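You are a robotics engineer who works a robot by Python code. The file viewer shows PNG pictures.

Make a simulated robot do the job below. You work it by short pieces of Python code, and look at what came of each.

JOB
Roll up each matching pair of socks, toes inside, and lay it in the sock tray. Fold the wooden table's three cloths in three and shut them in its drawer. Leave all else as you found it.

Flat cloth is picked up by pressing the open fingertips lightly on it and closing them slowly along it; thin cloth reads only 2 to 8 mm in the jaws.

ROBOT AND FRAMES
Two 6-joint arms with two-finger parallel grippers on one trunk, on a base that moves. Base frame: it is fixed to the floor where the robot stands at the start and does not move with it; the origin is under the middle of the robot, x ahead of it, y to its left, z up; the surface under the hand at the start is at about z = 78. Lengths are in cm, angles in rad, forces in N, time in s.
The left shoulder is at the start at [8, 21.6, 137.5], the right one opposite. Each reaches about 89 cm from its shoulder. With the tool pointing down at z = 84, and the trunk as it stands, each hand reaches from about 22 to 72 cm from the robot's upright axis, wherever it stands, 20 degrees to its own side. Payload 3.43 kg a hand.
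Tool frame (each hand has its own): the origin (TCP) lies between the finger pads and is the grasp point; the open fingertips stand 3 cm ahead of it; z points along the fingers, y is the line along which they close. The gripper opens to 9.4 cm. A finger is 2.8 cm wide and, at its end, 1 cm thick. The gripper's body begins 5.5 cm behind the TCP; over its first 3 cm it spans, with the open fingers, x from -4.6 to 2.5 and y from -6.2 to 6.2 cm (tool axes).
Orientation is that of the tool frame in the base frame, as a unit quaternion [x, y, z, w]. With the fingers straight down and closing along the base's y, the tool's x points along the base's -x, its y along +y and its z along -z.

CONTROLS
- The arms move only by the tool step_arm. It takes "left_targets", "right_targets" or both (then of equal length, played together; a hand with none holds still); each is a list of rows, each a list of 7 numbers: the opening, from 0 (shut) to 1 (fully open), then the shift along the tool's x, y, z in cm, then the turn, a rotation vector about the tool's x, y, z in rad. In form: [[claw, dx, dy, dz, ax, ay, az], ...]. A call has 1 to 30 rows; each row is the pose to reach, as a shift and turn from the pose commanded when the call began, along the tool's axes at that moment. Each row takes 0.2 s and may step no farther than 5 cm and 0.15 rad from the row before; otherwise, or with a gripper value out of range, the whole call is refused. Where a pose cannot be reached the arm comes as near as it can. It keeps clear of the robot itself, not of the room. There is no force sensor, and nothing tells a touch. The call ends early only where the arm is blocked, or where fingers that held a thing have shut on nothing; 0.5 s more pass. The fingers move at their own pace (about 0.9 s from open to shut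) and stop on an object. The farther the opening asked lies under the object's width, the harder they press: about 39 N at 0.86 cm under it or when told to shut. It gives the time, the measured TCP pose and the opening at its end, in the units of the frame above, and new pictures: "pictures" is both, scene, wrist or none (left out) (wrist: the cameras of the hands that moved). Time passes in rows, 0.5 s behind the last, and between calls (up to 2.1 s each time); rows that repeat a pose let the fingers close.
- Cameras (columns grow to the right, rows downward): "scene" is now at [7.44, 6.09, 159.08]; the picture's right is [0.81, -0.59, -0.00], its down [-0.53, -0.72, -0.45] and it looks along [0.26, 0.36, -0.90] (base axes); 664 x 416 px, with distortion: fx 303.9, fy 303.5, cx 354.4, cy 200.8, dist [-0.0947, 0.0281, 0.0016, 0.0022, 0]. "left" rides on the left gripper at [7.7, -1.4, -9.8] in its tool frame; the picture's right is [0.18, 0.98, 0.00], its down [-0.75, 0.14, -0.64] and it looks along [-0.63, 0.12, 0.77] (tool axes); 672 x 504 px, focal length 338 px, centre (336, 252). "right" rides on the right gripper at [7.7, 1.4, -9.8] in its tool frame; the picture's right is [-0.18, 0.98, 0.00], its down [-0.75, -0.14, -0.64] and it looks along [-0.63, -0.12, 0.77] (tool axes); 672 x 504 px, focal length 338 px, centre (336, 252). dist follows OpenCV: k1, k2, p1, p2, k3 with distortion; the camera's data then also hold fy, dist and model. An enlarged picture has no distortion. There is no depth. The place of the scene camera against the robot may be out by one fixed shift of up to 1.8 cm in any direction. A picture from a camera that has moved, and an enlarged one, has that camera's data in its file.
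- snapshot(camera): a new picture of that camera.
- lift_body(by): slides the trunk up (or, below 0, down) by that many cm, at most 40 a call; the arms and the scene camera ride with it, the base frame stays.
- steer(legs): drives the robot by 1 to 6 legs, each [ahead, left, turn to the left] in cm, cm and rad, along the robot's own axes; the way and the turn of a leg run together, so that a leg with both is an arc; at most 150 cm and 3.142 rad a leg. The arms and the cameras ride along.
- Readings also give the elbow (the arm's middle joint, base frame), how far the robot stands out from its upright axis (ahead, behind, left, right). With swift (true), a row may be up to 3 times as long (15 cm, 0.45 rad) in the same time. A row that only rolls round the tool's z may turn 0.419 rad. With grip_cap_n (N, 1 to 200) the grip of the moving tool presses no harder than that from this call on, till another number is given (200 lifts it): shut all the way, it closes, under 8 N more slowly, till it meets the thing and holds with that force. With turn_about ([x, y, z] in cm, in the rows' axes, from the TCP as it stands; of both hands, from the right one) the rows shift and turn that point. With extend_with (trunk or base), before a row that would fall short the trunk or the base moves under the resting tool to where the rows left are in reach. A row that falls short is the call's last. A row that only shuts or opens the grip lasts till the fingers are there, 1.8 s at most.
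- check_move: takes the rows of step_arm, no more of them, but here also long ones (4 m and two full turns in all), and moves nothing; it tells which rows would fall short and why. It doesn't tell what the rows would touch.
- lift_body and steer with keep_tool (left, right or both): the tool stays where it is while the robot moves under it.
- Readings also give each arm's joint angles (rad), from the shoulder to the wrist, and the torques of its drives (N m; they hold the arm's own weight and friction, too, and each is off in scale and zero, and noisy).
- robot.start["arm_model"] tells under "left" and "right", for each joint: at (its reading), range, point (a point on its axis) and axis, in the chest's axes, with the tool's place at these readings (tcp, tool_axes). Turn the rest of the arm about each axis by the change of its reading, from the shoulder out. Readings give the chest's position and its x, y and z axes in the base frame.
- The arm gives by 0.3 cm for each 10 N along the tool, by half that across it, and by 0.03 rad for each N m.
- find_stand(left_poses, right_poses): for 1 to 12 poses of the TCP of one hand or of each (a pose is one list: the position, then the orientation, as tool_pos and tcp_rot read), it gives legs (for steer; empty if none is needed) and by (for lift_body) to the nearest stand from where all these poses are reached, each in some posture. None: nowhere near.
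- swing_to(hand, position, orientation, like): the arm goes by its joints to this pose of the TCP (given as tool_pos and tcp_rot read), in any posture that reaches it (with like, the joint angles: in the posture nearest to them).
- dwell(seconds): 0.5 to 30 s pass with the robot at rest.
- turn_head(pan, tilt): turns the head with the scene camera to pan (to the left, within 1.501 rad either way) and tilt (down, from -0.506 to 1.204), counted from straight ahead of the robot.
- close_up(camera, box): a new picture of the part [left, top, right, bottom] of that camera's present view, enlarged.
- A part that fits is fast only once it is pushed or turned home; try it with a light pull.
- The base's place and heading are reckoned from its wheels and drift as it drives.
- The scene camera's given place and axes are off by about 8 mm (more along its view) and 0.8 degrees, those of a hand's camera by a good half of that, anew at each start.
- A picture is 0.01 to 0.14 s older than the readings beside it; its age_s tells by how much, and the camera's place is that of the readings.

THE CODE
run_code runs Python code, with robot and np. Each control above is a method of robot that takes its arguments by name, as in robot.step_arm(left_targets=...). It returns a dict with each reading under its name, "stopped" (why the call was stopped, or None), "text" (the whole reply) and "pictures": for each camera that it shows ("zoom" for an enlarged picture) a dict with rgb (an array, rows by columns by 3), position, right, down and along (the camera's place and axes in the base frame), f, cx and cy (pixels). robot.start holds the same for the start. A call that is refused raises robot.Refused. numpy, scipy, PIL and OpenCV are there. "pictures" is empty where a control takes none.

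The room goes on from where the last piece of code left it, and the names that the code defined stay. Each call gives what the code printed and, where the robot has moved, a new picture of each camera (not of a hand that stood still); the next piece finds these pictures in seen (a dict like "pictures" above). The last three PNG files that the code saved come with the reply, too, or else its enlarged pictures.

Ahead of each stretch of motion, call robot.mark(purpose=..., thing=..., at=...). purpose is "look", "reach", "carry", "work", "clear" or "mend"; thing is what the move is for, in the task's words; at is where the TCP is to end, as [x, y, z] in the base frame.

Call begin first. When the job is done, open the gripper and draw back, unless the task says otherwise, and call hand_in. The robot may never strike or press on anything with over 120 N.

Request:
begin()

```text
The code runs in /workdir/runs/start0.
t: 0.0
left_tool_pos: [34.56, 36.45, 87.71]
left_tcp_rot: [0.001, 1.0, 0.0, 0.0]
left_opening: 9.4
left_joint angles: [0.511, -0.122, 0.0, 2.035, 0.0, -1.913, -0.511]
left_joint torques: [0.28, 6.47, 0.38, 6.5, -0.04, -0.03, -0.06]
left_elbow: [7.4, 21.2, 101.1]
right_tool_pos: [38.44, 6.33, 83.27]
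right_tcp_rot: [0.0, 1.0, 0.0, 0.0]
right_opening: 9.4
right_joint angles: [-0.742, 0.157, 0.0, 1.578, 0.0, -1.735, 0.742]
right_joint torques: [-0.27, 7.38, -0.05, 8.79, 0.06, -0.14, 0.06]
right_elbow: [14.9, -15.3, 102.3]
trunk travel left (down, up): [-70.6, 13.4]
robot x, y, heading: [0.48, -0.05, 0.003]
stands out: [44.0, 33.0, 43.0, 31.0]
chest position: [0.02, 0.01, 137.46]
chest axes: [[1.0, 0.0, -0.0001], [0.0, 1.0, -0.0001], [0.0001, 0.0001, 1.0]]
head pan, tilt: [0.942, 1.108]
at 0 s; pictures: scene, right, left
```

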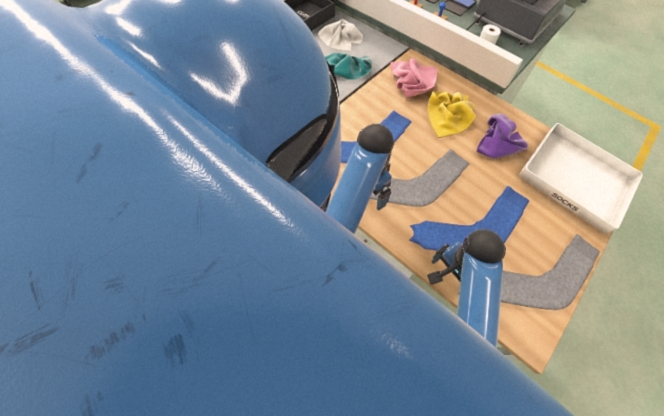

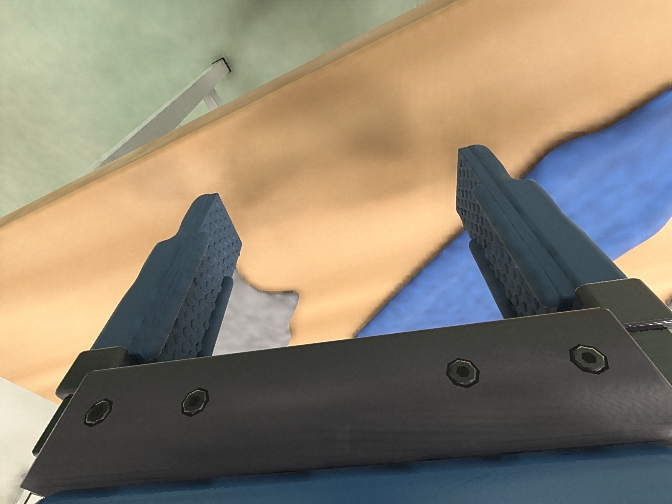

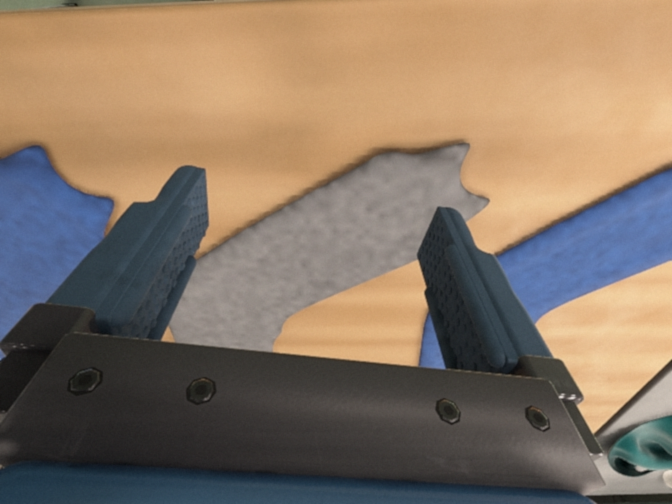

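```python
import json
print({k:v for k,v in robot.start.items() if k not in ('pictures','text')})
for k,p in robot.start['pictures'].items():
    print(k,{a:(b if a!='rgb' else b.shape) for a,b in p.items()})
robot.mark(purpose="look", thing="the wooden table", at=[38.44,6.33,83.27])
r=robot.turn_head(pan=0.3,tilt=0.95)
print(r['text'])
print({a:(b if a!='rgb' else b.shape) for a,b in r['pictures']['scene'].items()})
```

```text
{'stopped': None, 't': 0.0, 'left_tool_pos': [34.56, 36.45, 87.71], 'left_tcp_rot': [0.001, 1.0, 0.0, 0.0], 'left_opening': 9.4, 'left_joint angles': [0.511, -0.122, 0.0, 2.035, 0.0, -1.913, -0.511], 'left_joint torques': [0.28, 6.47, 0.38, 6.5, -0.04, -0.03, -0.06], 'left_elbow': [7.4, 21.2, 101.1], 'right_tool_pos': [38.44, 6.33, 83.27], 'right_tcp_rot': [0.0, 1.0, 0.0, 0.0], 'right_opening': 9.4, 'right_joint angles': [-0.742, 0.157, 0.0, 1.578, 0.0, -1.735, 0.742], 'right_joint torques': [-0.27, 7.38, -0.05, 8.79, 0.06, -0.14, 0.06], 'right_elbow': [14.9, -15.3, 102.3], 'trunk travel left (down, up)': [-70.6, 13.4], 'robot x, y, heading': [0.48, -0.05, 0.003], 'stands out': [44.0, 33.0, 43.0, 31.0], 'chest position': [0.02, 0.01, 137.46], 'chest axes': [[1.0, 0.0, -0.0001], [0.0, 1.0, -0.0001], [0.0001, 0.0001, 1.0]], 'head pan, tilt': [0.942, 1.108], 'arm_model': {'left': {'at': [0.51068, -0.12147, 0.0, 2.03488, -0.00035, -1.91358, -0.51225], 'range': [[-1.8675, 1.8675], [-1.15192, 2.16421], [0.0, 0.0], [0.03491, 2.56563], [-2.86234, 2.86234], [-2.00713, 2.00713], [-3.00197, 3.00197]], 'point': [[7.98, 21.55, 10.21], [7.98, 21.55, 0.02], [6.83, 20.91, -10.77], [7.36, 21.2, -36.4], [16.79, 26.49, -36.47], [34.53, 36.43, -29.21], [34.53, 36.43, -36.21]], 'axis': [[-0.0001, -0.0001, 1.0], [0.4888, -0.8724, 0.0], [0.0, 0.0, 0.0], [0.4888, -0.8724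, 0.0], [-0.8216, -0.4604, -0.3361], [0.489, -0.8723, -0.0004], [0.0001, -0.0004, 1.0]], 'slides': [False, False, False, False, False, False, False], 'tcp': [34.53, 36.44, -49.71], 'tool_axes': [[-1.0, 0.0013, 0.0001], [0.0013, 1.0, 0.0004], [-0.0001, 0.0004, -1.0]]}, 'right': {'at': [-0.74176, 0.15743, 0.0, 1.57708, 0.0, -1.73468, 0.74107], 'range': [[-1.8675, 1.8675], [-1.15192, 2.16421], [0.0, 0.0], [0.03491, 2.56563], [-2.86234, 2.86234], [-2.00713, 2.00713], [-3.00197, 3.00197]], 'point': [[7.98, -21.57, 10.21], [7.98, -21.57, 0.02], [9.24, -20.42, -10.72], [14.87, -15.26, -35.19], [22.71, -8.08, -37.19], [38.41, 6.32, -33.66], [38.41, 6.32, -40.66]], 'axis': [[0.0001, 0.0001, -1.0], [0.6756, -0.7372, 0.0], [0.0, 0.0, 0.0], [0.6756, -0.7372, 0.0], [0.7273, 0.6666, 0.1631], [0.6757, -0.7372, 0.0], [0.0, 0.0, -1.0]], 'slides': [False, False, False, False, False, False, False], 'tcp': [38.41, 6.32, -54.16], 'tool_axes': [[-1.0, -0.0008, 0.0], [-0.0008, 1.0, 0.0], [0.0, 0.0, -1.0]]}}}
scene {'position': array([  7.44,   6.09, 159.08]), 'right': array([ 8.092e-01, -5.875e-01, -1.000e-04]), 'down': array([-0.526 , -0.7245, -0.4454]), 'along': array([ 0.2617,  0.3605, -0.8953]), 'f': 303.9, 'cx': 354.4, 'cy': 200.8, 'fy': 303.5, 'dist': array([-0.0947,  0.0281,  0.0016,  0.0022,  0.    ]), 'model': 'radial', 'age_s': 0.025, 'rgb': (416, 664, 3)}
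right {'position': array([30.67,  7.76, 93.04]), 'right': array([1.824e-01, 9.833e-01, 9.000e-04]), 'down': array([ 0.7548, -0.1405,  0.6408]), 'along': array([ 0.6301, -0.1162, -0.7678]), 'f': 338.0, 'cx': 336.0, 'cy': 252.0, 'age_s': 0.052, 'rgb': (504, 672, 3)}
left {'position': array([26.87, 35.11, 97.53]), 'right': array([-0.1835,  0.983 ,  0.0018]), 'down': array([0.7547, 0.1397, 0.641 ]), 'along': array([ 0.6298,  0.119 , -0.7676]), 'f': 338.0, 'cx': 336.0, 'cy': 252.0, 'age_s': 0.036, 'rgb': (504, 672, 3)}
t: 1.4
left_tool_pos: [34.56, 36.45, 87.71]
left_tcp_rot: [0.001, 1.0, 0.0, 0.0]
left_opening: 9.4
left_joint angles: [0.511, -0.122, 0.0, 2.035, 0.0, -1.913, -0.511]
left_joint torques: [0.26, 6.53, 0.37, 6.5, -0.04, 0.01, -0.05]
left_elbow: [7.4, 21.2, 101.1]
right_tool_pos: [38.44, 6.33, 83.26]
right_tcp_rot: [0.0, 1.0, 0.0, 0.0]
right_opening: 9.4
right_joint angles: [-0.742, 0.157, 0.0, 1.578, 0.0, -1.735, 0.742]
right_joint torques: [-0.16, 7.4, -0.22, 9.23, 0.07, -0.13, 0.01]
right_elbow: [14.9, -15.3, 102.3]
trunk travel left (down, up): [-70.6, 13.4]
robot x, y, heading: [0.48, -0.05, 0.003]
stands out: [44.0, 33.0, 43.0, 31.0]
chest position: [0.02, 0.01, 137.46]
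chest axes: [[1.0, 0.0, -0.0002], [0.0, 1.0, -0.0001], [0.0002, 0.0001, 1.0]]
head pan, tilt: [0.3, 0.951]
{'position': array([ 11.54,   2.64, 160.38]), 'right': array([ 0.2959, -0.9552,  0.    ]), 'down': array([-0.7779, -0.241 , -0.5804]), 'along': array([ 0.5544,  0.1717, -0.8143]), 'f': 303.9, 'cx': 354.4, 'cy': 200.8, 'fy': 303.5, 'dist': array([-0.0947,  0.0281,  0.0016,  0.0022,  0.    ]), 'model': 'radial', 'age_s': 0.056, 'rgb': (416, 664, 3)}
at 1 s; pictures: scene
```

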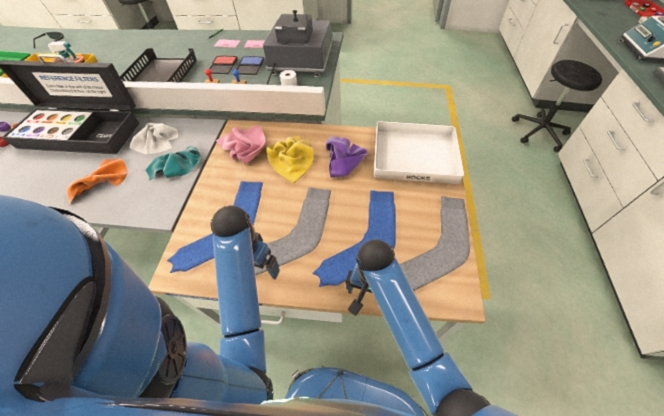

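```python
from PIL import Image
import cv2
def save(p,name):
    Image.fromarray(p['rgb'] if isinstance(p,dict) else p).save(name)
def zoom(cam,box,name=None):
    r=robot.close_up(camera=cam,box=box)
    p=r['pictures']['zoom']
    if name: save(p,name)
    return p
S0=r['pictures']['scene']
z1=zoom('scene',[140,100,500,340],'z1.png')
z2=zoom('scene',[200,110,380,200],'z2.png')
z3=zoom('scene',[140,260,380,360],'z3.png')
print({a:(b if a!='rgb' else b.shape) for a,b in z1.items()})
```

```text
{'position': array([ 11.54,   2.64, 160.38]), 'right': array([ 0.2959, -0.9552,  0.    ]), 'down': array([-0.7779, -0.241 , -0.5804]), 'along': array([ 0.5544,  0.1717, -0.8143]), 'f': 494.2, 'cx': 395.4, 'cy': 174.4, 'age_s': 0.056, 'rgb': (415, 664, 3)}
at 1 s; pictures: z1.png, z2.png, z3.png
```

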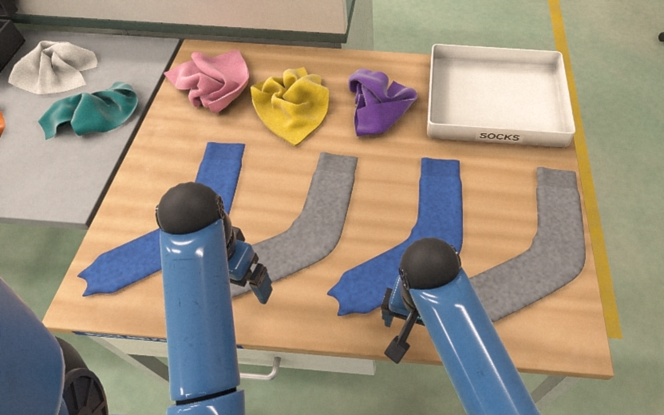

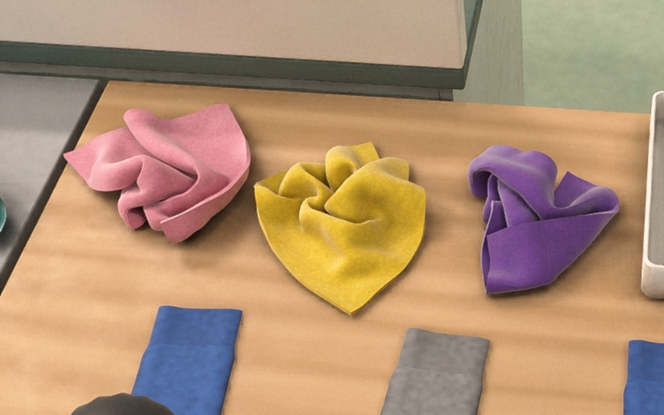

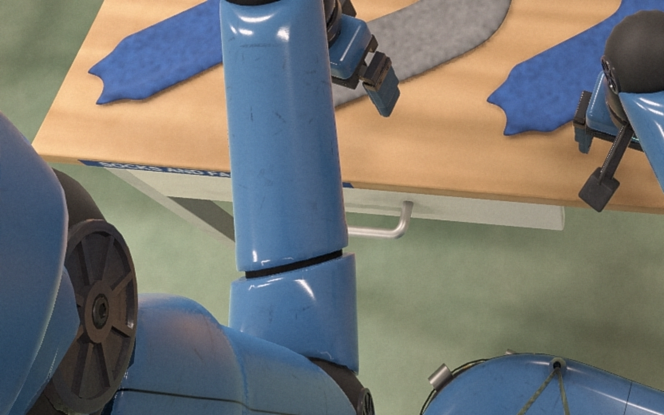

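```python
from scipy.spatial.transform import Rotation as Rot
def proj(p,P):
    P=np.asarray(P,float); d=P-p['position']
    x=d@p['right']; y=d@p['down']; z=d@p['along']
    x=x/z;y=y/z
    if 'dist' in p and p['dist'] is not None:
        k1,k2,p1,p2,k3=p['dist']; r2=x*x+y*y; rad=1+k1*r2+k2*r2*r2+k3*r2**3
        x,y=x*rad+2*p1*x*y+p2*(r2+2*x*x), y*rad+p1*(r2+2*y*y)+2*p2*x*y
    return np.stack([p['f']*x+p['cx'],p.get('fy',p['f'])*y+p['cy']],-1)
def ray(p,uv):
    uv=np.asarray(uv,float).reshape(-1,2)
    if 'dist' in p and p['dist'] is not None:
        K=np.array([[p['f'],0,p['cx']],[0,p.get('fy',p['f']),p['cy']],[0,0,1]])
        n=cv2.undistortPointsIter(uv.reshape(-1,1,2),K,np.array(p['dist'],float),None,None,(3,50,1e-9)).reshape(-1,2)
    else:
        n=np.stack([(uv[:,0]-p['cx'])/p['f'],(uv[:,1]-p['cy'])/p.get('fy',p['f'])],-1)
    return n[:,:1]*p['right']+n[:,1:]*p['down']+p['along']
def bp(p,uv,z=78.0):
    d=ray(p,uv); t=(z-p['position'][2])/d[:,2]
    o=p['position']+t[:,None]*d
    return o[0] if np.ndim(uv)==1 else o
def ortho(p,xr,yr,z=78.0,s=8,grid=5,name=None,pts=None):
    # image: up=+x, left=+y
    H=int((xr[1]-xr[0])*s);W=int((yr[1]-yr[0])*s)
    X=xr[1]-(np.arange(H)+.5)/s; Y=yr[1]-(np.arange(W)+.5)/s
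    P=np.stack([X[:,None]+0*Y[None],0*X[:,None]+Y[None],np.full((H,W),z)],-1)
    uv=proj(p,P).astype(np.float32)
    beh=((P-p['position'])@p['along'])<=0
    uv[beh]=-10
    im=cv2.remap(np.ascontiguousarray(p['rgb']),uv[...,0],uv[...,1],cv2.INTER_CUBIC)
    raw=im.copy()
    if grid:
        ov=im.copy()
        for x in np.arange(np.ceil(xr[0]/grid)*grid,xr[1],grid):
            v=int((xr[1]-x)*s); cv2.line(ov,(0,v),(W,v),(0,0,0),1)
        for y in np.arange(np.ceil(yr[0]/grid)*grid,yr[1],grid):
            u=int((yr[1]-y)*s); cv2.line(ov,(u,0),(u,H),(0,0,0),1)
        im=cv2.addWeighted(im,0.75,ov,0.25,0)
        for x in np.arange(np.ceil(xr[0]/grid)*grid,xr[1],grid):
            v=int((xr[1]-x)*s); cv2.putText(im,'%g'%x,(2,v-2),0,0.4,(255,0,0),1)
        for y in np.arange(np.ceil(yr[0]/grid)*grid,yr[1],grid):
            u=int((yr[1]-y)*s); cv2.putText(im,'%g'%y,(u+2,12),0,0.4,(255,0,0),1)
    if pts is not None:
        for q in pts: cv2.circle(im,(int((yr[1]-q[1])*s),int((xr[1]-q[0])*s)),3,(255,0,0),-1)
    if name: save(im,name)
    return raw
ortho(z1,(20,100),(-30,75),s=10,name='o1.png')
for uv in [(42,325),(613,378),(183,40),(565,52)]:
    print(uv,bp(z1,uv))
```

```text
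(42, 325) [20.32931592 67.57848113 78.        ]
(613, 378) [ 40.02219509 -24.5878301   78.        ]
(183, 40) [91.70161975 83.93006532 78.        ]
(565, 52) [115.79561154  -9.20526425  78.        ]
at 1 s; pictures: o1.png
```

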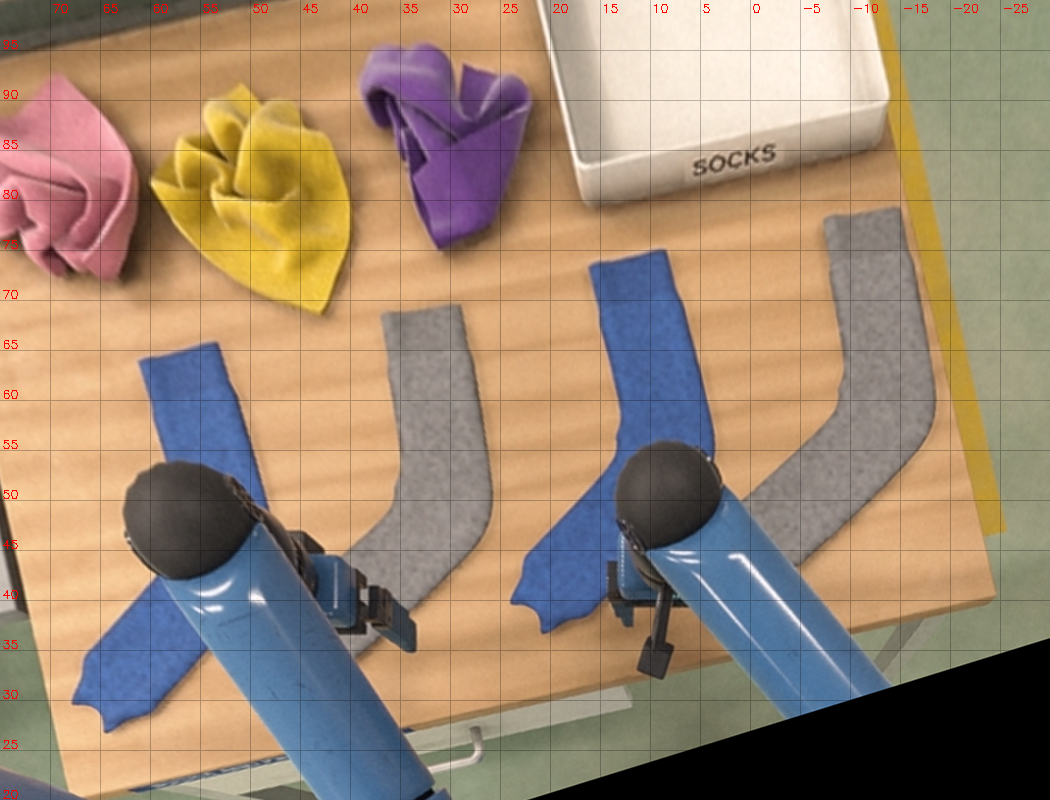

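```python
a=zoom('left',[340,110,560,275],'z1.png')
b=zoom('scene',[340,175,480,265],'z2.png')
c=zoom('scene',[260,330,420,416],'z3.png')
print([m for m in dir(robot) if not m.startswith('_')])
```

```text
['Refused', 'start']
at 1 s; pictures: z1.png, z2.png, z3.png
```

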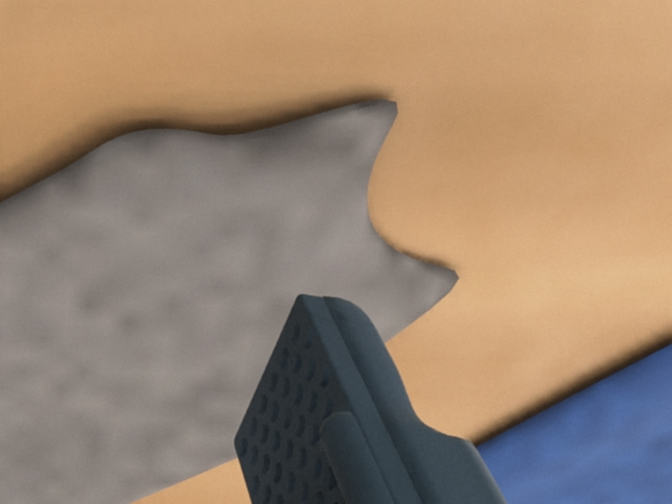

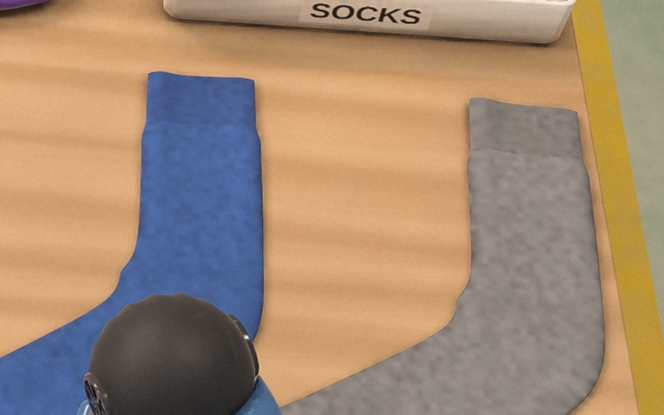

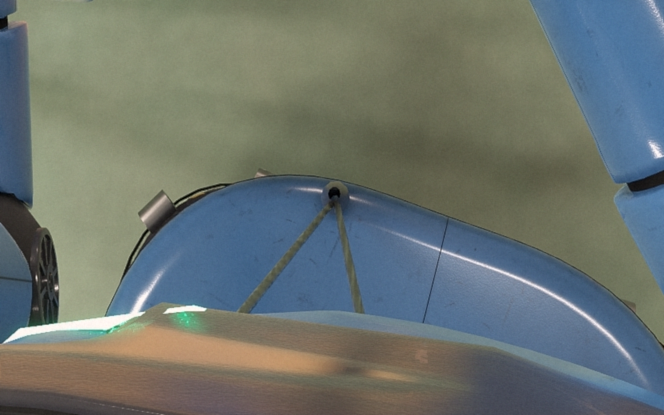

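```python
lib=r'''
from scipy.optimize import least_squares
from scipy.spatial.transform import Slerp
from scipy.interpolate import PchipInterpolator, CubicSpline
AM=robot.start['arm_model']
JI=[0,1,3,4,5,6]
def _rod(a,t):
    K=np.array([[0,-a[2],a[1]],[a[2],0,-a[0]],[-a[1],a[0],0]]); return np.eye(3)+np.sin(t)*K+(1-np.cos(t))*K@K
def fk_chest(h,q,allp=False):
    m=AM[h]; R=np.eye(3); t=np.zeros(3); pts=[];axs=[]
    for i in range(7):
        p=np.array(m['point'][i]); pts.append(R@p+t)
        if i==2: axs.append(np.zeros(3)); continue
        a=np.array(m['axis'][i]); a=a/np.linalg.norm(a); axs.append(R@a)
        Ri=_rod(a,q[i]-m['at'][i]); t=t+R@(p-Ri@p); R=R@Ri
    P=R@np.array(m['tcp'])+t; RR=R@np.array(m['tool_axes']).T
    return (P,RR,pts,axs) if allp else (P,RR)
def chest(st=None):
    st=st or ST
    return np.array(st['chest position']),np.array(st['chest axes']).T
def mkchest(x,y,z,hd): return np.array([x,y,z]),_rod(np.array([0,0,1.]),hd)
def fk(h,q,ch=None):
    c,C=ch or chest(); P,R=fk_chest(h,q); return c+C@P,C@R
def ik(h,P,R,q0,ch=None,it=60):
    c,C=ch or chest(); P=C.T@(np.asarray(P,float)-c); R=C.T@R
    q=np.array(q0,float); rg=np.array(AM[h]['range'])
    for k in range(it):
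        p,r,pts,axs=fk_chest(h,q,True)
        e=np.r_[P-p,20*Rot.from_matrix(R@r.T).as_rotvec()]
        if np.linalg.norm(e)<0.01: break
        J=np.array([np.r_[np.cross(axs[i],p-pts[i]),20*axs[i]] for i in JI]).T
        dq=np.linalg.solve(J.T@J+0.3*np.eye(6),J.T@e); n=np.abs(dq).max()
        if n>0.4: dq*=0.4/n
        q[JI]+=dq; q=np.clip(q,rg[:,0],rg[:,1])
    return q,np.linalg.norm(e)
def ik_all(h,P,R,ch=None):
    out=[]
    for j4 in (-2.5,-1.2,0,1.2,2.5):
      for j5 in (-1,1):
        for j6 in (-2.2,0,2.2):
            q,e=ik(h,P,R,[0,0.4,0,1.3,j4,j5,j6],ch)
            if e<0.1 and not any(np.abs(q-o).max()<0.05 for o in out): out.append(q)
    return out
CMD={};GR={}
def meas(h,st=None):
    st=st or ST
    return np.array(st[h+'_tool_pos'],float),Rot.from_quat(st[h+'_tcp_rot']).as_matrix()
def joints(h): return np.array(ST[h+'_joint angles'])
def sync(hs=('left','right')):
    for h in hs: CMD[h]=meas(h)
def upd(r):
    global ST
    ST={k:v for k,v in r.items() if k not in('pictures',)}
    return r
def brief(r=None):
    r=r or ST
    print('t',r['t'],'stopped',r['stopped'],'base',r['robot x, y, heading'],'chestz',r['chest position'][2])
    for h in('left','right'):
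        print(' ',h,r[h+'_tool_pos'],'open',r[h+'_opening'],'q',r[h+'_joint angles'],'cmd-meas',np.round(CMD[h][0]-np.array(r[h+'_tool_pos']),2))
def Rz(a): return _rod(np.array([0,0,1.]),a)
def Rax(a,t): a=np.asarray(a,float); return _rod(a/np.linalg.norm(a),t)
DOWN=np.array([[-1.,0,0],[0,1,0],[0,0,-1]])
def tool(yaw=0,tilt=0,lean=0):
    # yaw about world z; tilt>0: fingers point along own heading (outward); lean: about tool x
    return Rz(yaw)@DOWN@Rax([0,1,0],-tilt)@Rax([1,0,0],lean)
def rows_of(h,poses):
    P0,R0=CMD[h]; out=[]
    for (P,R,g) in poses:
        out.append([float(np.clip(g,0,1))]+[float(v) for v in R0.T@(np.asarray(P)-P0)]+[float(v) for v in Rot.from_matrix(R0.T@R).as_rotvec()])
    return out
def curve(h,wps,n=400,start=None):
    # wps: list of (P,R,g,[share]); smooth curve from the commanded pose through them
    P0,R0,g0=start or (CMD[h][0],CMD[h][1],GR[h])
    Ps=[P0];Rs=[R0];gs=[g0];T=[0]
    for w in wps:
        P=Ps[-1] if w[0] is None else np.asarray(w[0],float); R=Rs[-1] if w[1] is None else w[1]; g=gs[-1] if w[2] is None else w[2]
        d=max(np.linalg.norm(P-Ps[-1])/4.5,Rot.from_matrix(Rs[-1].T@R).magnitude()/0.135,0.3)
        T.append(T[-1]+(w[3] if len(w)>3 else d));Ps.append(P);Rs.append(R);gs.append(g)
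    T=np.array(T);tot=T[-1];T=T/tot
    fp=PchipInterpolator(T,np.array(Ps)); sl=Slerp(T,Rot.from_matrix(np.array(Rs)))
    return (lambda s:(fp(s),sl(s).as_matrix(),float(np.interp(s,T,gs)))),tot
def sample(fs,starts,v=4.5,w=0.14,nmin=1,ease=0.5):
    for n in range(nmin,400):
        s=np.arange(1,n+1)/n; s=np.clip((1-ease)*s+ease*(3*s*s-2*s**3),0,1)
        ok=True;res={}
        for h,f in fs.items():
            ps=[f(x) for x in s]; res[h]=ps; pp,pr=starts[h][:2]
            for P,R,g in ps:
                if np.linalg.norm(P-pp)>v or Rot.from_matrix(pr.T@R).magnitude()>w: ok=False;break
                pp,pr=P,R
            if not ok:break
        if ok:return res
def plan(left=None,right=None,v=4.5,w=0.14,nmin=1,ease=0.4):
    fs={};st={}
    for h,wp in(('left',left),('right',right)):
        if wp: fs[h],_=curve(h,wp); st[h]=CMD[h]
    return sample(fs,st,v,w,nmin,ease)
def simul(pl,ch=None,q0=None,verbose=True):
    out={}
    for h,ps in pl.items():
        q=joints(h) if q0 is None else q0[h]; worst=0;mx=0;qs=[]
        for P,R,g in ps:
            q2,e=ik(h,P,R,q,ch); worst=max(worst,e); mx=max(mx,np.abs(q2-q).max()); q=q2;qs.append(q)
        out[h]=np.array(qs)
        if verbose: print(h,'rows',len(ps),'ik err %.2f'%worst,'max dq %.2f'%mx,'end',np.round(q,2))
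    return out
def check(pl):
    a={h+'_targets':rows_of(h,ps if len(ps)<=30 else [ps[i] for i in np.round(np.linspace(0,len(ps)-1,30)).astype(int)]) for h,ps in pl.items()}
    r=robot.check_move(**a); print(r['text']); return r
LOG=[]
def run(pl,pictures='none',**kw):
    n=len(next(iter(pl.values()))); i=0; r=None
    while i<n:
        j=min(n,i+30)
        if n-i>30 and n-i<60: j=i+(n-i+1)//2
        for h,ps in pl.items():
            for k in range(i,j):
                if Rot.from_matrix(CMD[h][1].T@ps[k][1]).magnitude()>2.95: j=k;break
        a={h+'_targets':rows_of(h,ps[i:j]) for h,ps in pl.items()}
        r=upd(robot.step_arm(**a,pictures=pictures if j==n else 'none',**kw))
        for h,ps in pl.items(): CMD[h]=(np.array(ps[j-1][0],float),ps[j-1][1]); GR[h]=ps[j-1][2]
        if r['stopped']:
            print('STOPPED',r['stopped']); sync(list(pl)); return r
        i=j
    return r
def go(left=None,right=None,pictures='none',v=4.5,w=0.14,nmin=1,ease=0.4,**kw):
    pl=plan(left,right,v,w,nmin,ease); return run(pl,pictures,**kw)
def snap(cam): return robot.snapshot(camera=cam)['pictures'][cam]
def mark(purpose,thing,at): robot.mark(purpose=purpose,thing=thing,at=[round(float(x),1) for x in at])
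'''
open('lib.py','w').write(lib); exec(lib)
upd(r); sync(); GR.update(left=1.0,right=1.0)
for h in('left','right'): print(fk(h,joints(h)),meas(h)[0])
print(tool(0,0.5))
L0=robot.start['pictures']['left'];R0p=robot.start['pictures']['right']
print('left cam: B2 toe spikes',bp(L0,[(42,146),(113,198)],78.3),'G1',bp(L0,[(469,143),(489,200)],78.3))
print('scene B2',bp(z1,[(338,316),(327,293)],78.3))
print('left cam edge',bp(L0,[(5,12),(200,2)],78)); print('right cam edge',bp(R0p,[(5,228),(460,2)],78))
ortho(L0,(20,70),(0,70),s=10,name='o1.png');ortho(R0p,(20,70),(-30,40),s=10,name='o2.png')
```

```text
(array([34.52736282, 36.44133495, 87.72706433]), array([[-1.00000086e+00, -1.52347702e-04,  9.42044683e-06],
       [-1.52326736e-04,  1.00000091e+00,  9.56204193e-05],
       [-9.95501762e-06,  9.57490650e-05, -1.00000011e+00]])) [34.56 36.45 87.71]
(array([38.40333084,  6.32349905, 83.30332332]), array([[-1.00000033e+00, -1.09984089e-04, -7.46573037e-05],
       [-1.10005196e-04,  1.00000032e+00,  1.48464808e-05],
       [ 7.46556946e-05,  1.48546984e-05, -1.00000002e+00]])) [38.44  6.33 83.26]
[[-0.87758256  0.          0.47942554]
 [ 0.          1.          0.        ]
 [-0.47942554  0.         -0.87758256]]
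left cam: B2 toe spikes [[37.82561818 19.6527566  78.3       ]
 [40.78252958 22.92859634 78.3       ]] G1 [[33.07616381 44.21044248 78.3       ]
 [36.43896719 47.16429855 78.3       ]]
scene B2 [[36.41224451 20.51847921 78.3       ]
 [39.66608523 23.82038379 78.3       ]]
left cam edge [[31.23399672 20.07247295 78.        ]
 [29.15594007 29.13901668 78.        ]]
right cam edge [[ 38.01989151 -11.99007962  78.        ]
 [ 32.3507402   11.98156788  78.        ]]
at 1 s; pictures: o1.png, o2.png
```

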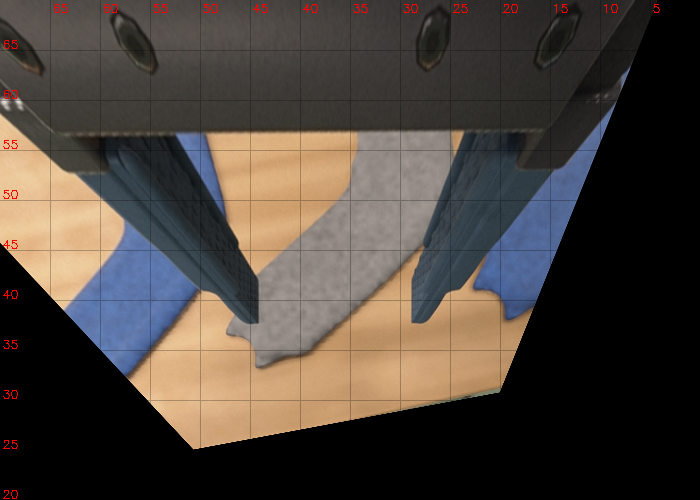

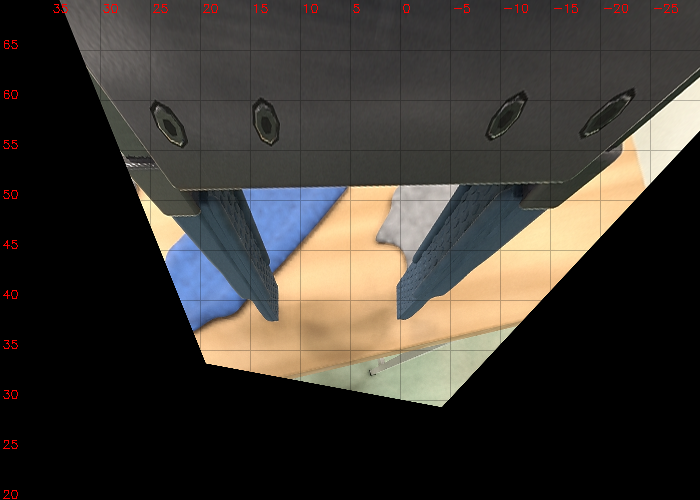

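```python
def draw(p,pts,col=(255,0,0),lines=None):
    im=p['rgb'].copy() if isinstance(p,dict) else p
    for uv in proj(p,np.array(pts)):
        cv2.drawMarker(im,(int(round(uv[0])),int(round(uv[1]))),col,cv2.MARKER_CROSS,8,1)
    return im
def toolpts(h,L):
    P,R=meas(h); return np.array([P+R@np.array(l) for l in L])
L=[(x,y,z) for x in(-1.4,0,1.4) for y in(-4.7,4.7) for z in (3,0)]
ims=[]
for h,bs in(('left',[[130,140,290,260],[380,180,540,300]]),('right',[[140,170,300,290],[400,125,560,245]])):
    row=[]
    for b in bs:
        p=zoom(h,b); row.append(draw(p,toolpts(h,L))); globals()['ZF_%s_%d'%(h,len(row))]=p
    ims.append(np.hstack(row))
save(ims[0],'z1.png');save(ims[1],'z2.png')
zs=zoom('scene',[200,200,420,338]); save(draw(zs,np.r_[toolpts('left',L),toolpts('right',L+[(7.7,1.4,-9.8)])]),'z3.png')
```

```text
at 1 s; pictures: z1.png, z2.png, z3.png
```

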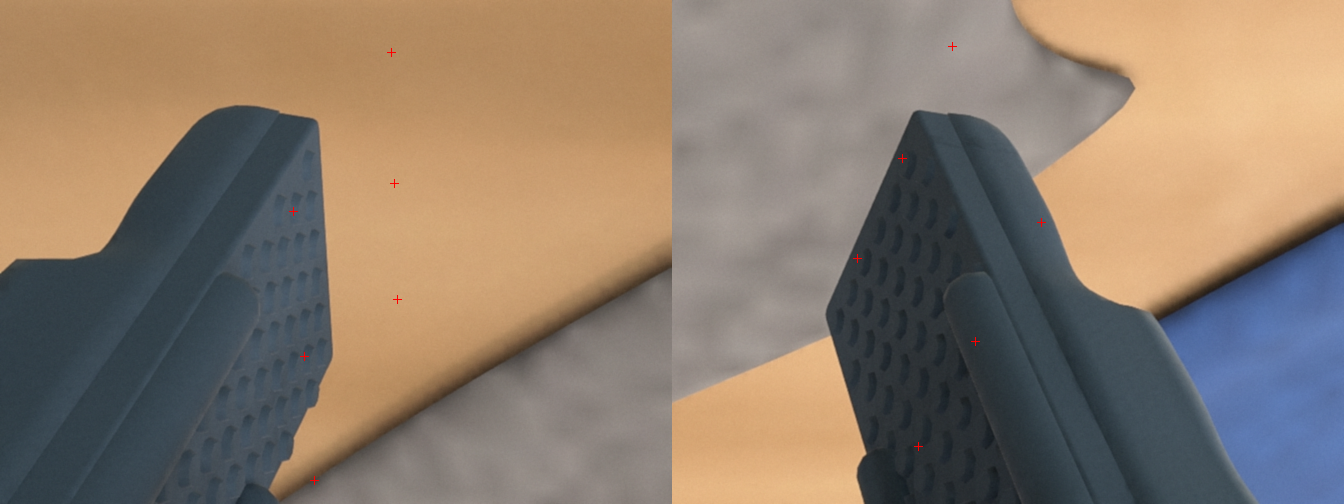

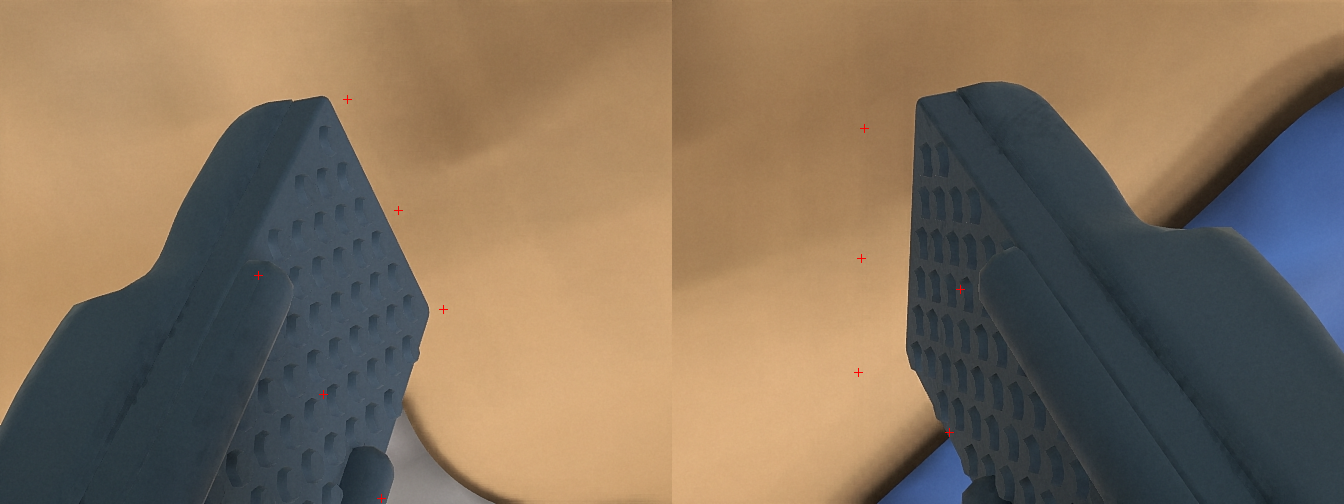

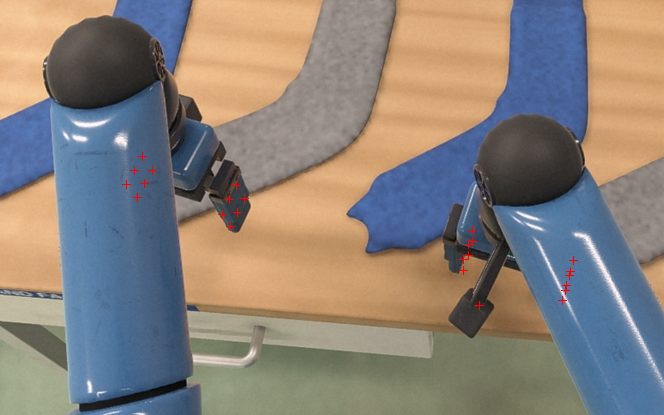

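```python
lib2=r'''
CAL={'left':np.zeros(6),'right':np.zeros(6),'scene':np.zeros(6)}
def cor(p,cam,d=None):
    d=CAL[cam] if d is None else d
    A=np.array([p['right'],p['down'],p['along']]).T
    U,_,V=np.linalg.svd(A);A=U@V
    q=dict(p); q['position']=p['position']+A@d[:3]; B=A@Rot.from_rotvec(d[3:]).as_matrix()
    q['right'],q['down'],q['along']=B.T; return q
OBS=[]   # (cam,pic,uv,fn(params)->point,sigma_px)
PAR={}   # name -> (value0,sigma)
def strip(p): return {k:v for k,v in p.items() if k!='rgb'}
def obs(cam,p,uv,fn,s=1.0): OBS.append((cam,strip(p),np.array(uv,float),fn,s))
def par(n,v,s): PAR[n]=(np.atleast_1d(np.array(v,float)),np.atleast_1d(np.array(v,float))*0+s)
def toolpt(h,f):
    P,R=meas(h); return lambda v:P+R@np.array(f(v),float)
def solve(show=True):
    global VAL
    names=list(PAR); x0=np.concatenate([PAR[n][0] for n in names]); sg=np.concatenate([PAR[n][1] for n in names])
    def un(x):
        v={};i=0
        for n in names:
            k=len(PAR[n][0]); v[n]=x[i:i+k] if k>1 else x[i]; i+=k
        return v
    def res(y):
        x=x0+y*sg; v=un(x); o=[]
        for cam,p,uv,fn,s in OBS:
            q=cor(p,cam,v['c_'+cam]); pt=fn(v)
            if isinstance(pt,tuple):
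                a,b=proj(q,pt[0]),proj(q,pt[1]); d=(b-a)/np.linalg.norm(b-a); e=uv-a; o.append([(d[0]*e[1]-d[1]*e[0])/s,0])
            else: o.append((proj(q,pt)-uv)/s)
        return np.r_[np.concatenate(o),y]
    r=least_squares(res,np.zeros(len(x0)),loss='soft_l1',f_scale=2.0); VAL=un(x0+r.x*sg)
    sd=un(np.sqrt(np.diag(np.linalg.inv(r.jac.T@r.jac)))*sg)
    for c in CAL: CAL[c]=VAL['c_'+c]
    if show:
        for n in names: print(n,np.round(VAL[n],3),'+-',np.round(sd[n],3))
        print(np.round(np.linalg.norm(r.fun[:2*len(OBS)].reshape(-1,2),axis=1),1))
def czoom(cam,box,name=None): return cor(zoom(cam,box,name),cam)
def csnap(cam): return cor(snap(cam),cam)
'''
open('lib2.py','w').write(lib2); exec(lib2)
par('c_left',[0]*6,np.array([.3,.3,.35,.006,.006,.006]));par('c_right',[0]*6,np.array([.3,.3,.35,.006,.006,.006]));par('c_scene',[0]*6,np.array([.9,.9,1.1,.01,.01,.01]))
par('tip',[1.4,4.7,3.0],np.array([.05,.1,.1]));par('screw',[2.5,2.6,4.6,-6.3],np.array([.3,1,1,1]));par('tz',78,0.6)
T=lambda sx,sy:(lambda v:(sx*v['tip'][0],sy*v['tip'][1],v['tip'][2]))
for h,p,uv,sx,sy in[('left',ZF_left_1,(318,120),1,-1),('left',ZF_left_1,(333,356),-1,-1),('left',ZF_left_2,(245,110),1,1),('left',ZF_left_2,(154,316),-1,1),
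    ('right',ZF_right_1,(326,95),1,-1),('right',ZF_right_1,(430,310),-1,-1),('right',ZF_right_2,(245,99),1,1),('right',ZF_right_2,(234,356),-1,1)]:
    obs(h,p,uv,toolpt(h,T(sx,sy)),3)
SC=lambda k,s:(lambda v:(v['screw'][0],s*v['screw'][k],v['screw'][3]))
for h,p,uvs in[('left',L0,[(85,380),(201,390),(447,411),(538,418)]),('right',R0p,[(97,412),(194,402),(463,372),(589,359)])]:
    for uv,(k,s) in zip(uvs,[(2,-1),(1,-1),(1,1),(2,1)]): obs(h,p,uv,toolpt(h,SC(k,s)),1.5)
def wp(n,dz=0.3): return lambda v:np.array([v[n][0],v[n][1],v['tz']+dz])
par('b1',[37,20],5);par('b2',[40,23],5);par('edge',[35,0.21],np.array([3,.1]))
obs('left',L0,(42,146),wp('b1'),2);obs('left',L0,(113,198),wp('b2'),2)
obs('scene',zs,(367,252),wp('b1'),1.5);obs('scene',zs,(348,212),wp('b2'),1.5)
E=lambda y0,y1:(lambda v:(np.array([v['edge'][0]-np.tan(v['edge'][1])*y0,y0,v['tz']]),np.array([v['edge'][0]-np.tan(v['edge'][1])*y1,y1,v['tz']])))
obs('left',L0,(5,12),E(15,30),2);obs('left',L0,(200,2),E(15,30),2)
obs('right',R0p,(5,228),E(-10,10),3);obs('right',R0p,(460,2),E(-10,10),3)
obs('scene',z1,(42,325),E(-20,60),1.5);obs('scene',z1,(613,377),E(-20,60),1.5)
par('camb',[8.3,1.5,-10.6],np.array([.3,.15,.4]))
obs('scene',zs,(470,312),toolpt('right',lambda v:v['camb']),3)
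obs('scene',zs,(235,231),toolpt('left',lambda v:(1.4,-5.2,3)),4)
solve()
a=zoom('right',[0,0,672,260],'z1.png')
```

```text
c_left [ 0.434 -0.515 -0.006  0.006  0.005  0.003] +- [0.047 0.093 0.206 0.005 0.003 0.002]
c_right [-0.194 -0.023  0.573 -0.005  0.002  0.01 ] +- [0.052 0.09  0.199 0.005 0.003 0.002]
c_scene [ 0.285 -0.239 -0.26   0.002 -0.004 -0.012] +- [0.591 0.628 0.847 0.007 0.007 0.005]
tip [1.389 4.847 2.942] +- [0.022 0.069 0.1  ]
screw [ 2.405  2.212  4.036 -6.562] +- [0.138 0.066 0.117 0.161]
tz 78.014 +- 0.282
b1 [36.918 20.479] +- [0.189 0.2  ]
b2 [39.924 23.671] +- [0.217 0.177]
edge [35.369  0.226] +- [0.136 0.004]
camb [  8.274   1.546 -10.639] +- [0.216 0.144 0.386]
[0.9 0.3 0.2 0.6 0.1 0.5 0.6 0.2 0.1 0.1 0.5 0.7 0.4 0.6 0.4 0.1 0.4 0.5
 0.7 0.6 0.3 0.2 0.1 0.6 0.4 0.2 0.5 0.7]
at 1 s; pictures: z1.png
```

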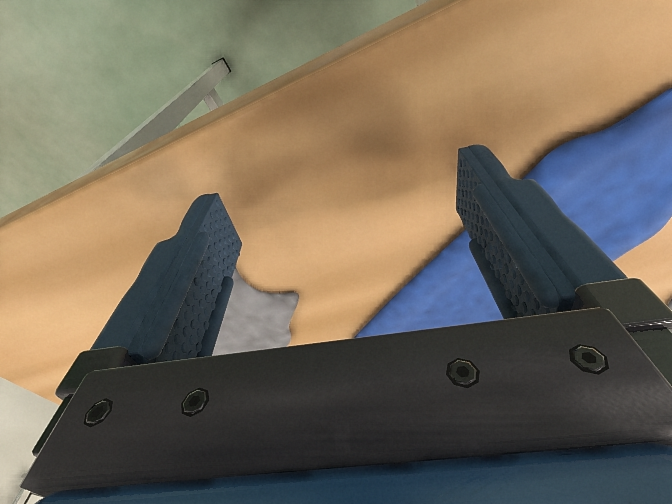

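```python
z1c=cor(z1,'scene')
cn=bp(z1c,[(42,325),(613,378),(183,40),(565,52)],78)
print(cn)
d=cn[0]-cn[1]; TH=np.arctan2(-d[0],d[1]); TO=(cn[0]+cn[1])/2; TO[2]=0
print('heading',TH,'width',np.linalg.norm(d),'left edge dir',np.arctan2(*(cn[2]-cn[0])[[1,0]]),np.linalg.norm(cn[2]-cn[0]))
def t2w(p): return TO+Rz(TH)@np.array(p,float)
def w2t(P): return (np.array(P,float)-TO)@Rz(TH)
def tcam(p):
    q=dict(p); q['position']=w2t(p['position'])
    for k in('right','down','along'): q[k]=p[k]@Rz(TH)
    return q
ortho(tcam(z1c),(-8,78),(-52,54),s=11,name='o1.png',z=78.2)
print('robot in table frame',w2t([0.48,-0.05,0]))
```

```text
[[ 19.96002063  67.34530539  78.        ]
 [ 40.89528836 -24.90314051  78.        ]
 [ 91.45734547  84.73775589  78.        ]
 [117.18000966  -8.5547665   78.        ]]
heading 0.22316437290940278 width 94.59419224013818 left edge dir 0.23862529192515552 73.58236741181753
robot in table frame [-33.91265696 -14.1156883    0.        ]
at 1 s; pictures: o1.png
```

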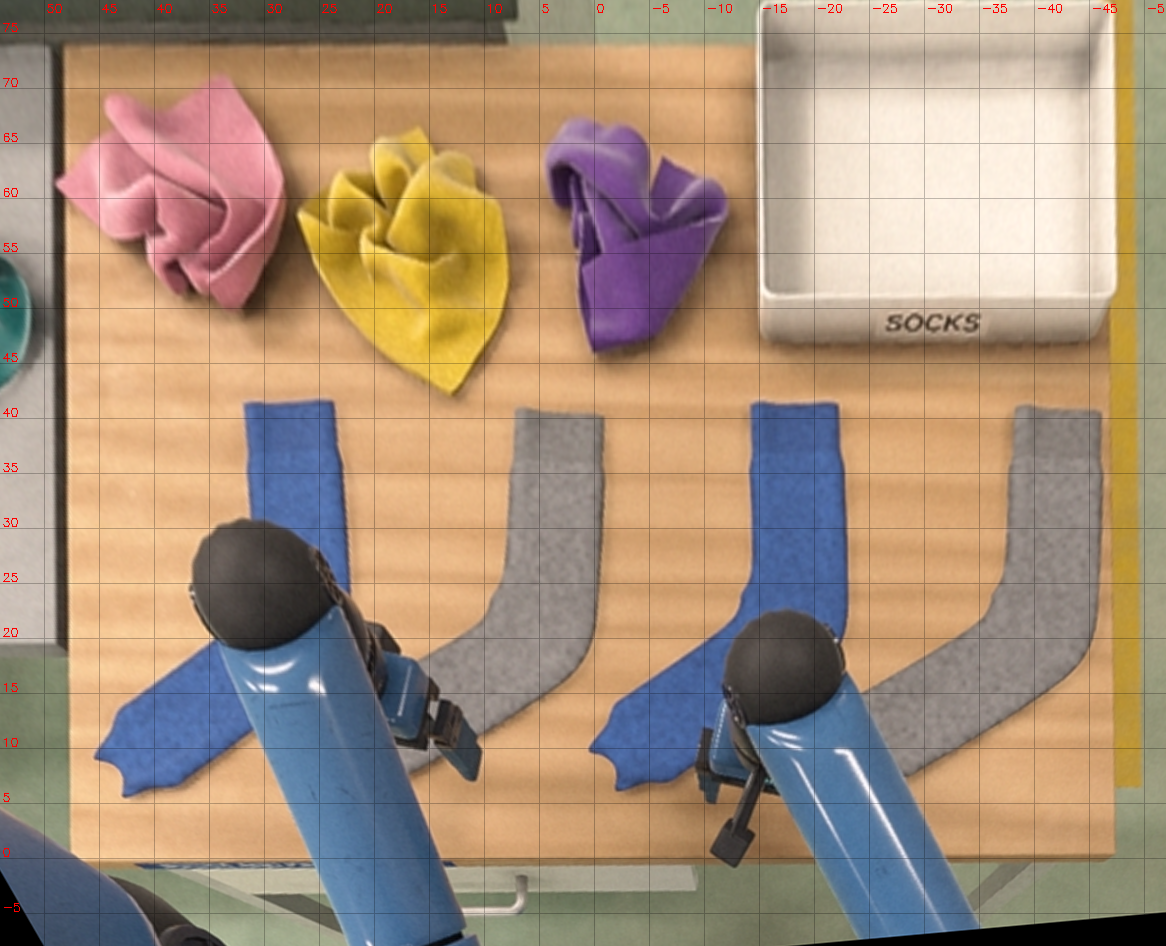

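```python
S0c=cor(S0,'scene')
ortho(S0c,(-10,70),(-60,80),z=25,s=7,name='o1.png',grid=10)
def tryposes(h,poses,ch,q0):
    q=q0
    for P,R in poses:
        q,e=ik(h,P,R,q,ch); print('  ',h,np.round(P,1),'err %.2f'%e,np.round(q,2))
for cz in(137.5,131):
  print('trunk',cz)
  for v0,dv in((-22,0),(0,45)):
    ch=mkchest(-23,v0,cz,0)
    tryposes('right',[((37.5,-42+dv,z),tool(np.pi/2)) for z in(81,98)],ch,[0,0.5,0,1.2,0,-1.7,-1.5])
    tryposes('left',[((10.3,-27.5+dv,z),tool(0.52)) for z in(81,90,98)],ch,[0,0.2,0,1.5,0,-1.7,1])
print(robot.find_stand(left_poses=[list(t2w((10.3,-27.5,81)))+list(Rot.from_matrix(tool(TH+.52)).as_quat())],right_poses=[list(t2w((37.5,-42,81)))+list(Rot.from_matrix(tool(TH+np.pi/2)).as_quat())])['text'])
```

```text
trunk 137.5
   right [ 37.5 -42.   81. ] err 0.00 [-0.03  0.52  0.    0.96 -0.   -1.48 -1.54]
   right [ 37.5 -42.   98. ] err 0.01 [-0.03  0.55  0.    1.45 -0.   -2.   -1.54]
   left [ 10.3 -27.5  81. ] err 0.00 [-0.82  0.04  0.    1.65  0.   -1.69  1.34]
   left [ 10.3 -27.5  90. ] err 0.00 [-0.82  0.07  0.    1.89  0.   -1.97  1.34]
   left [ 10.3 -27.5  98. ] err 6.48 [-0.82  0.17  0.    2.07  0.   -2.01  1.34]
   right [37.5  3.  81. ] err 0.01 [-0.44  0.85  0.    0.35 -0.   -1.2  -1.13]
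   right [37.5  3.  98. ] err 0.00 [-0.44  0.72  0.    1.16 -0.   -1.87 -1.13]
   left [10.3 17.5 81. ] err 0.01 [-0.16 -0.28  0.    1.96  0.   -1.68  0.68]
   left [10.3 17.5 90. ] err 0.00 [-0.16 -0.24  0.    2.21  0.   -1.97  0.68]
   left [10.3 17.5 98. ] err 8.19 [-0.16 -0.12  0.    2.42  0.   -2.01  0.68]
trunk 131
   right [ 37.5 -42.   81. ] err 0.00 [-0.03  0.5   0.    1.21 -0.   -1.7  -1.54]
   right [ 37.5 -42.   98. ] err 4.76 [-0.03  0.63  0.    1.55 -0.   -2.01 -1.54]
   left [ 10.3 -27.5  81. ] err 0.01 [-0.82  0.06  0.    1.83  0.   -1.89  1.34]
   left [ 10.3 -27.5  90. ] err 4.93 [-0.82  0.14  0.    2.04  0.   -2.01  1.34]
   left [ 10.3 -27.5  98. ] err 14.24 [-0.82  0.3   0.    2.2   0.   -2.01  1.34]
   right [37.5  3.  81. ] err 0.00 [-0.44  0.7   0.    0.85 -0.   -1.55 -1.13]
   right [37.5  3.  98. ] err 0.78 [-0.44  0.77  0.    1.26 -0.   -2.01 -1.13]
   left [10.3 17.5 81. ] err 0.00 [-0.16 -0.26  0.    2.15  0.   -1.89  0.68]
   left [10.3 17.5 90. ] err 6.17 [-0.16 -0.15  0.    2.38  0.   -2.01  0.68]
   left [10.3 17.5 98. ] err 18.83 [-0.16  0.09  0.    2.57  0.   -2.01  0.68]
legs: [[67.5, -52.5, 0.0], [0.0, 0.0, 1.047]]
by: -10.0
at 1 s; pictures: scene, o1.png
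```

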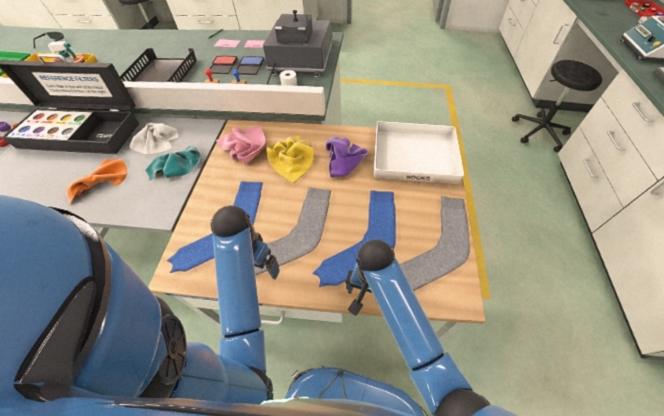

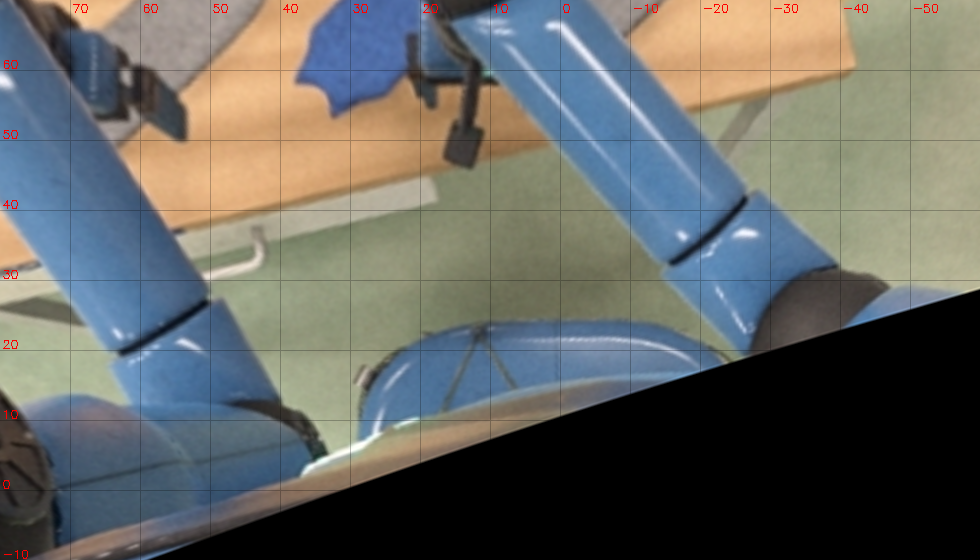

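```python
pa=czoom('scene',[275,350,385,416],'z1.png')
mark('reach','the right grey sock',meas('right')[0])
r=upd(robot.lift_body(by=-3.5,keep_tool='both')); sync(); brief()
pb=czoom('scene',[275,350,385,416],'z2.png')
print(pa['position'],pb['position'],pa['f'],pb['f'],pa['cx'],pa['cy'],pb['cx'],pb['cy'])
```

```text
t 2.4 stopped None base [0.48, -0.05, 0.003] chestz 134.53
  left [34.56, 36.45, 87.73] open 9.4 q [0.511, -0.099, 0.0, 2.108, 0.0, -2.011, -0.513] cmd-meas [0. 0. 0.]
  right [38.44, 6.32, 83.28] open 9.4 q [-0.742, 0.164, 0.0, 1.662, 0.0, -1.826, 0.742] cmd-meas [0. 0. 0.]
[ 11.66658384   2.3811346  160.73042512] [ 11.68657374   2.39112958 157.79042506] 1718.0 1718.0 479.8 -861.9 479.8 -861.9
at 2 s; pictures: scene, z1.png, z2.png
```

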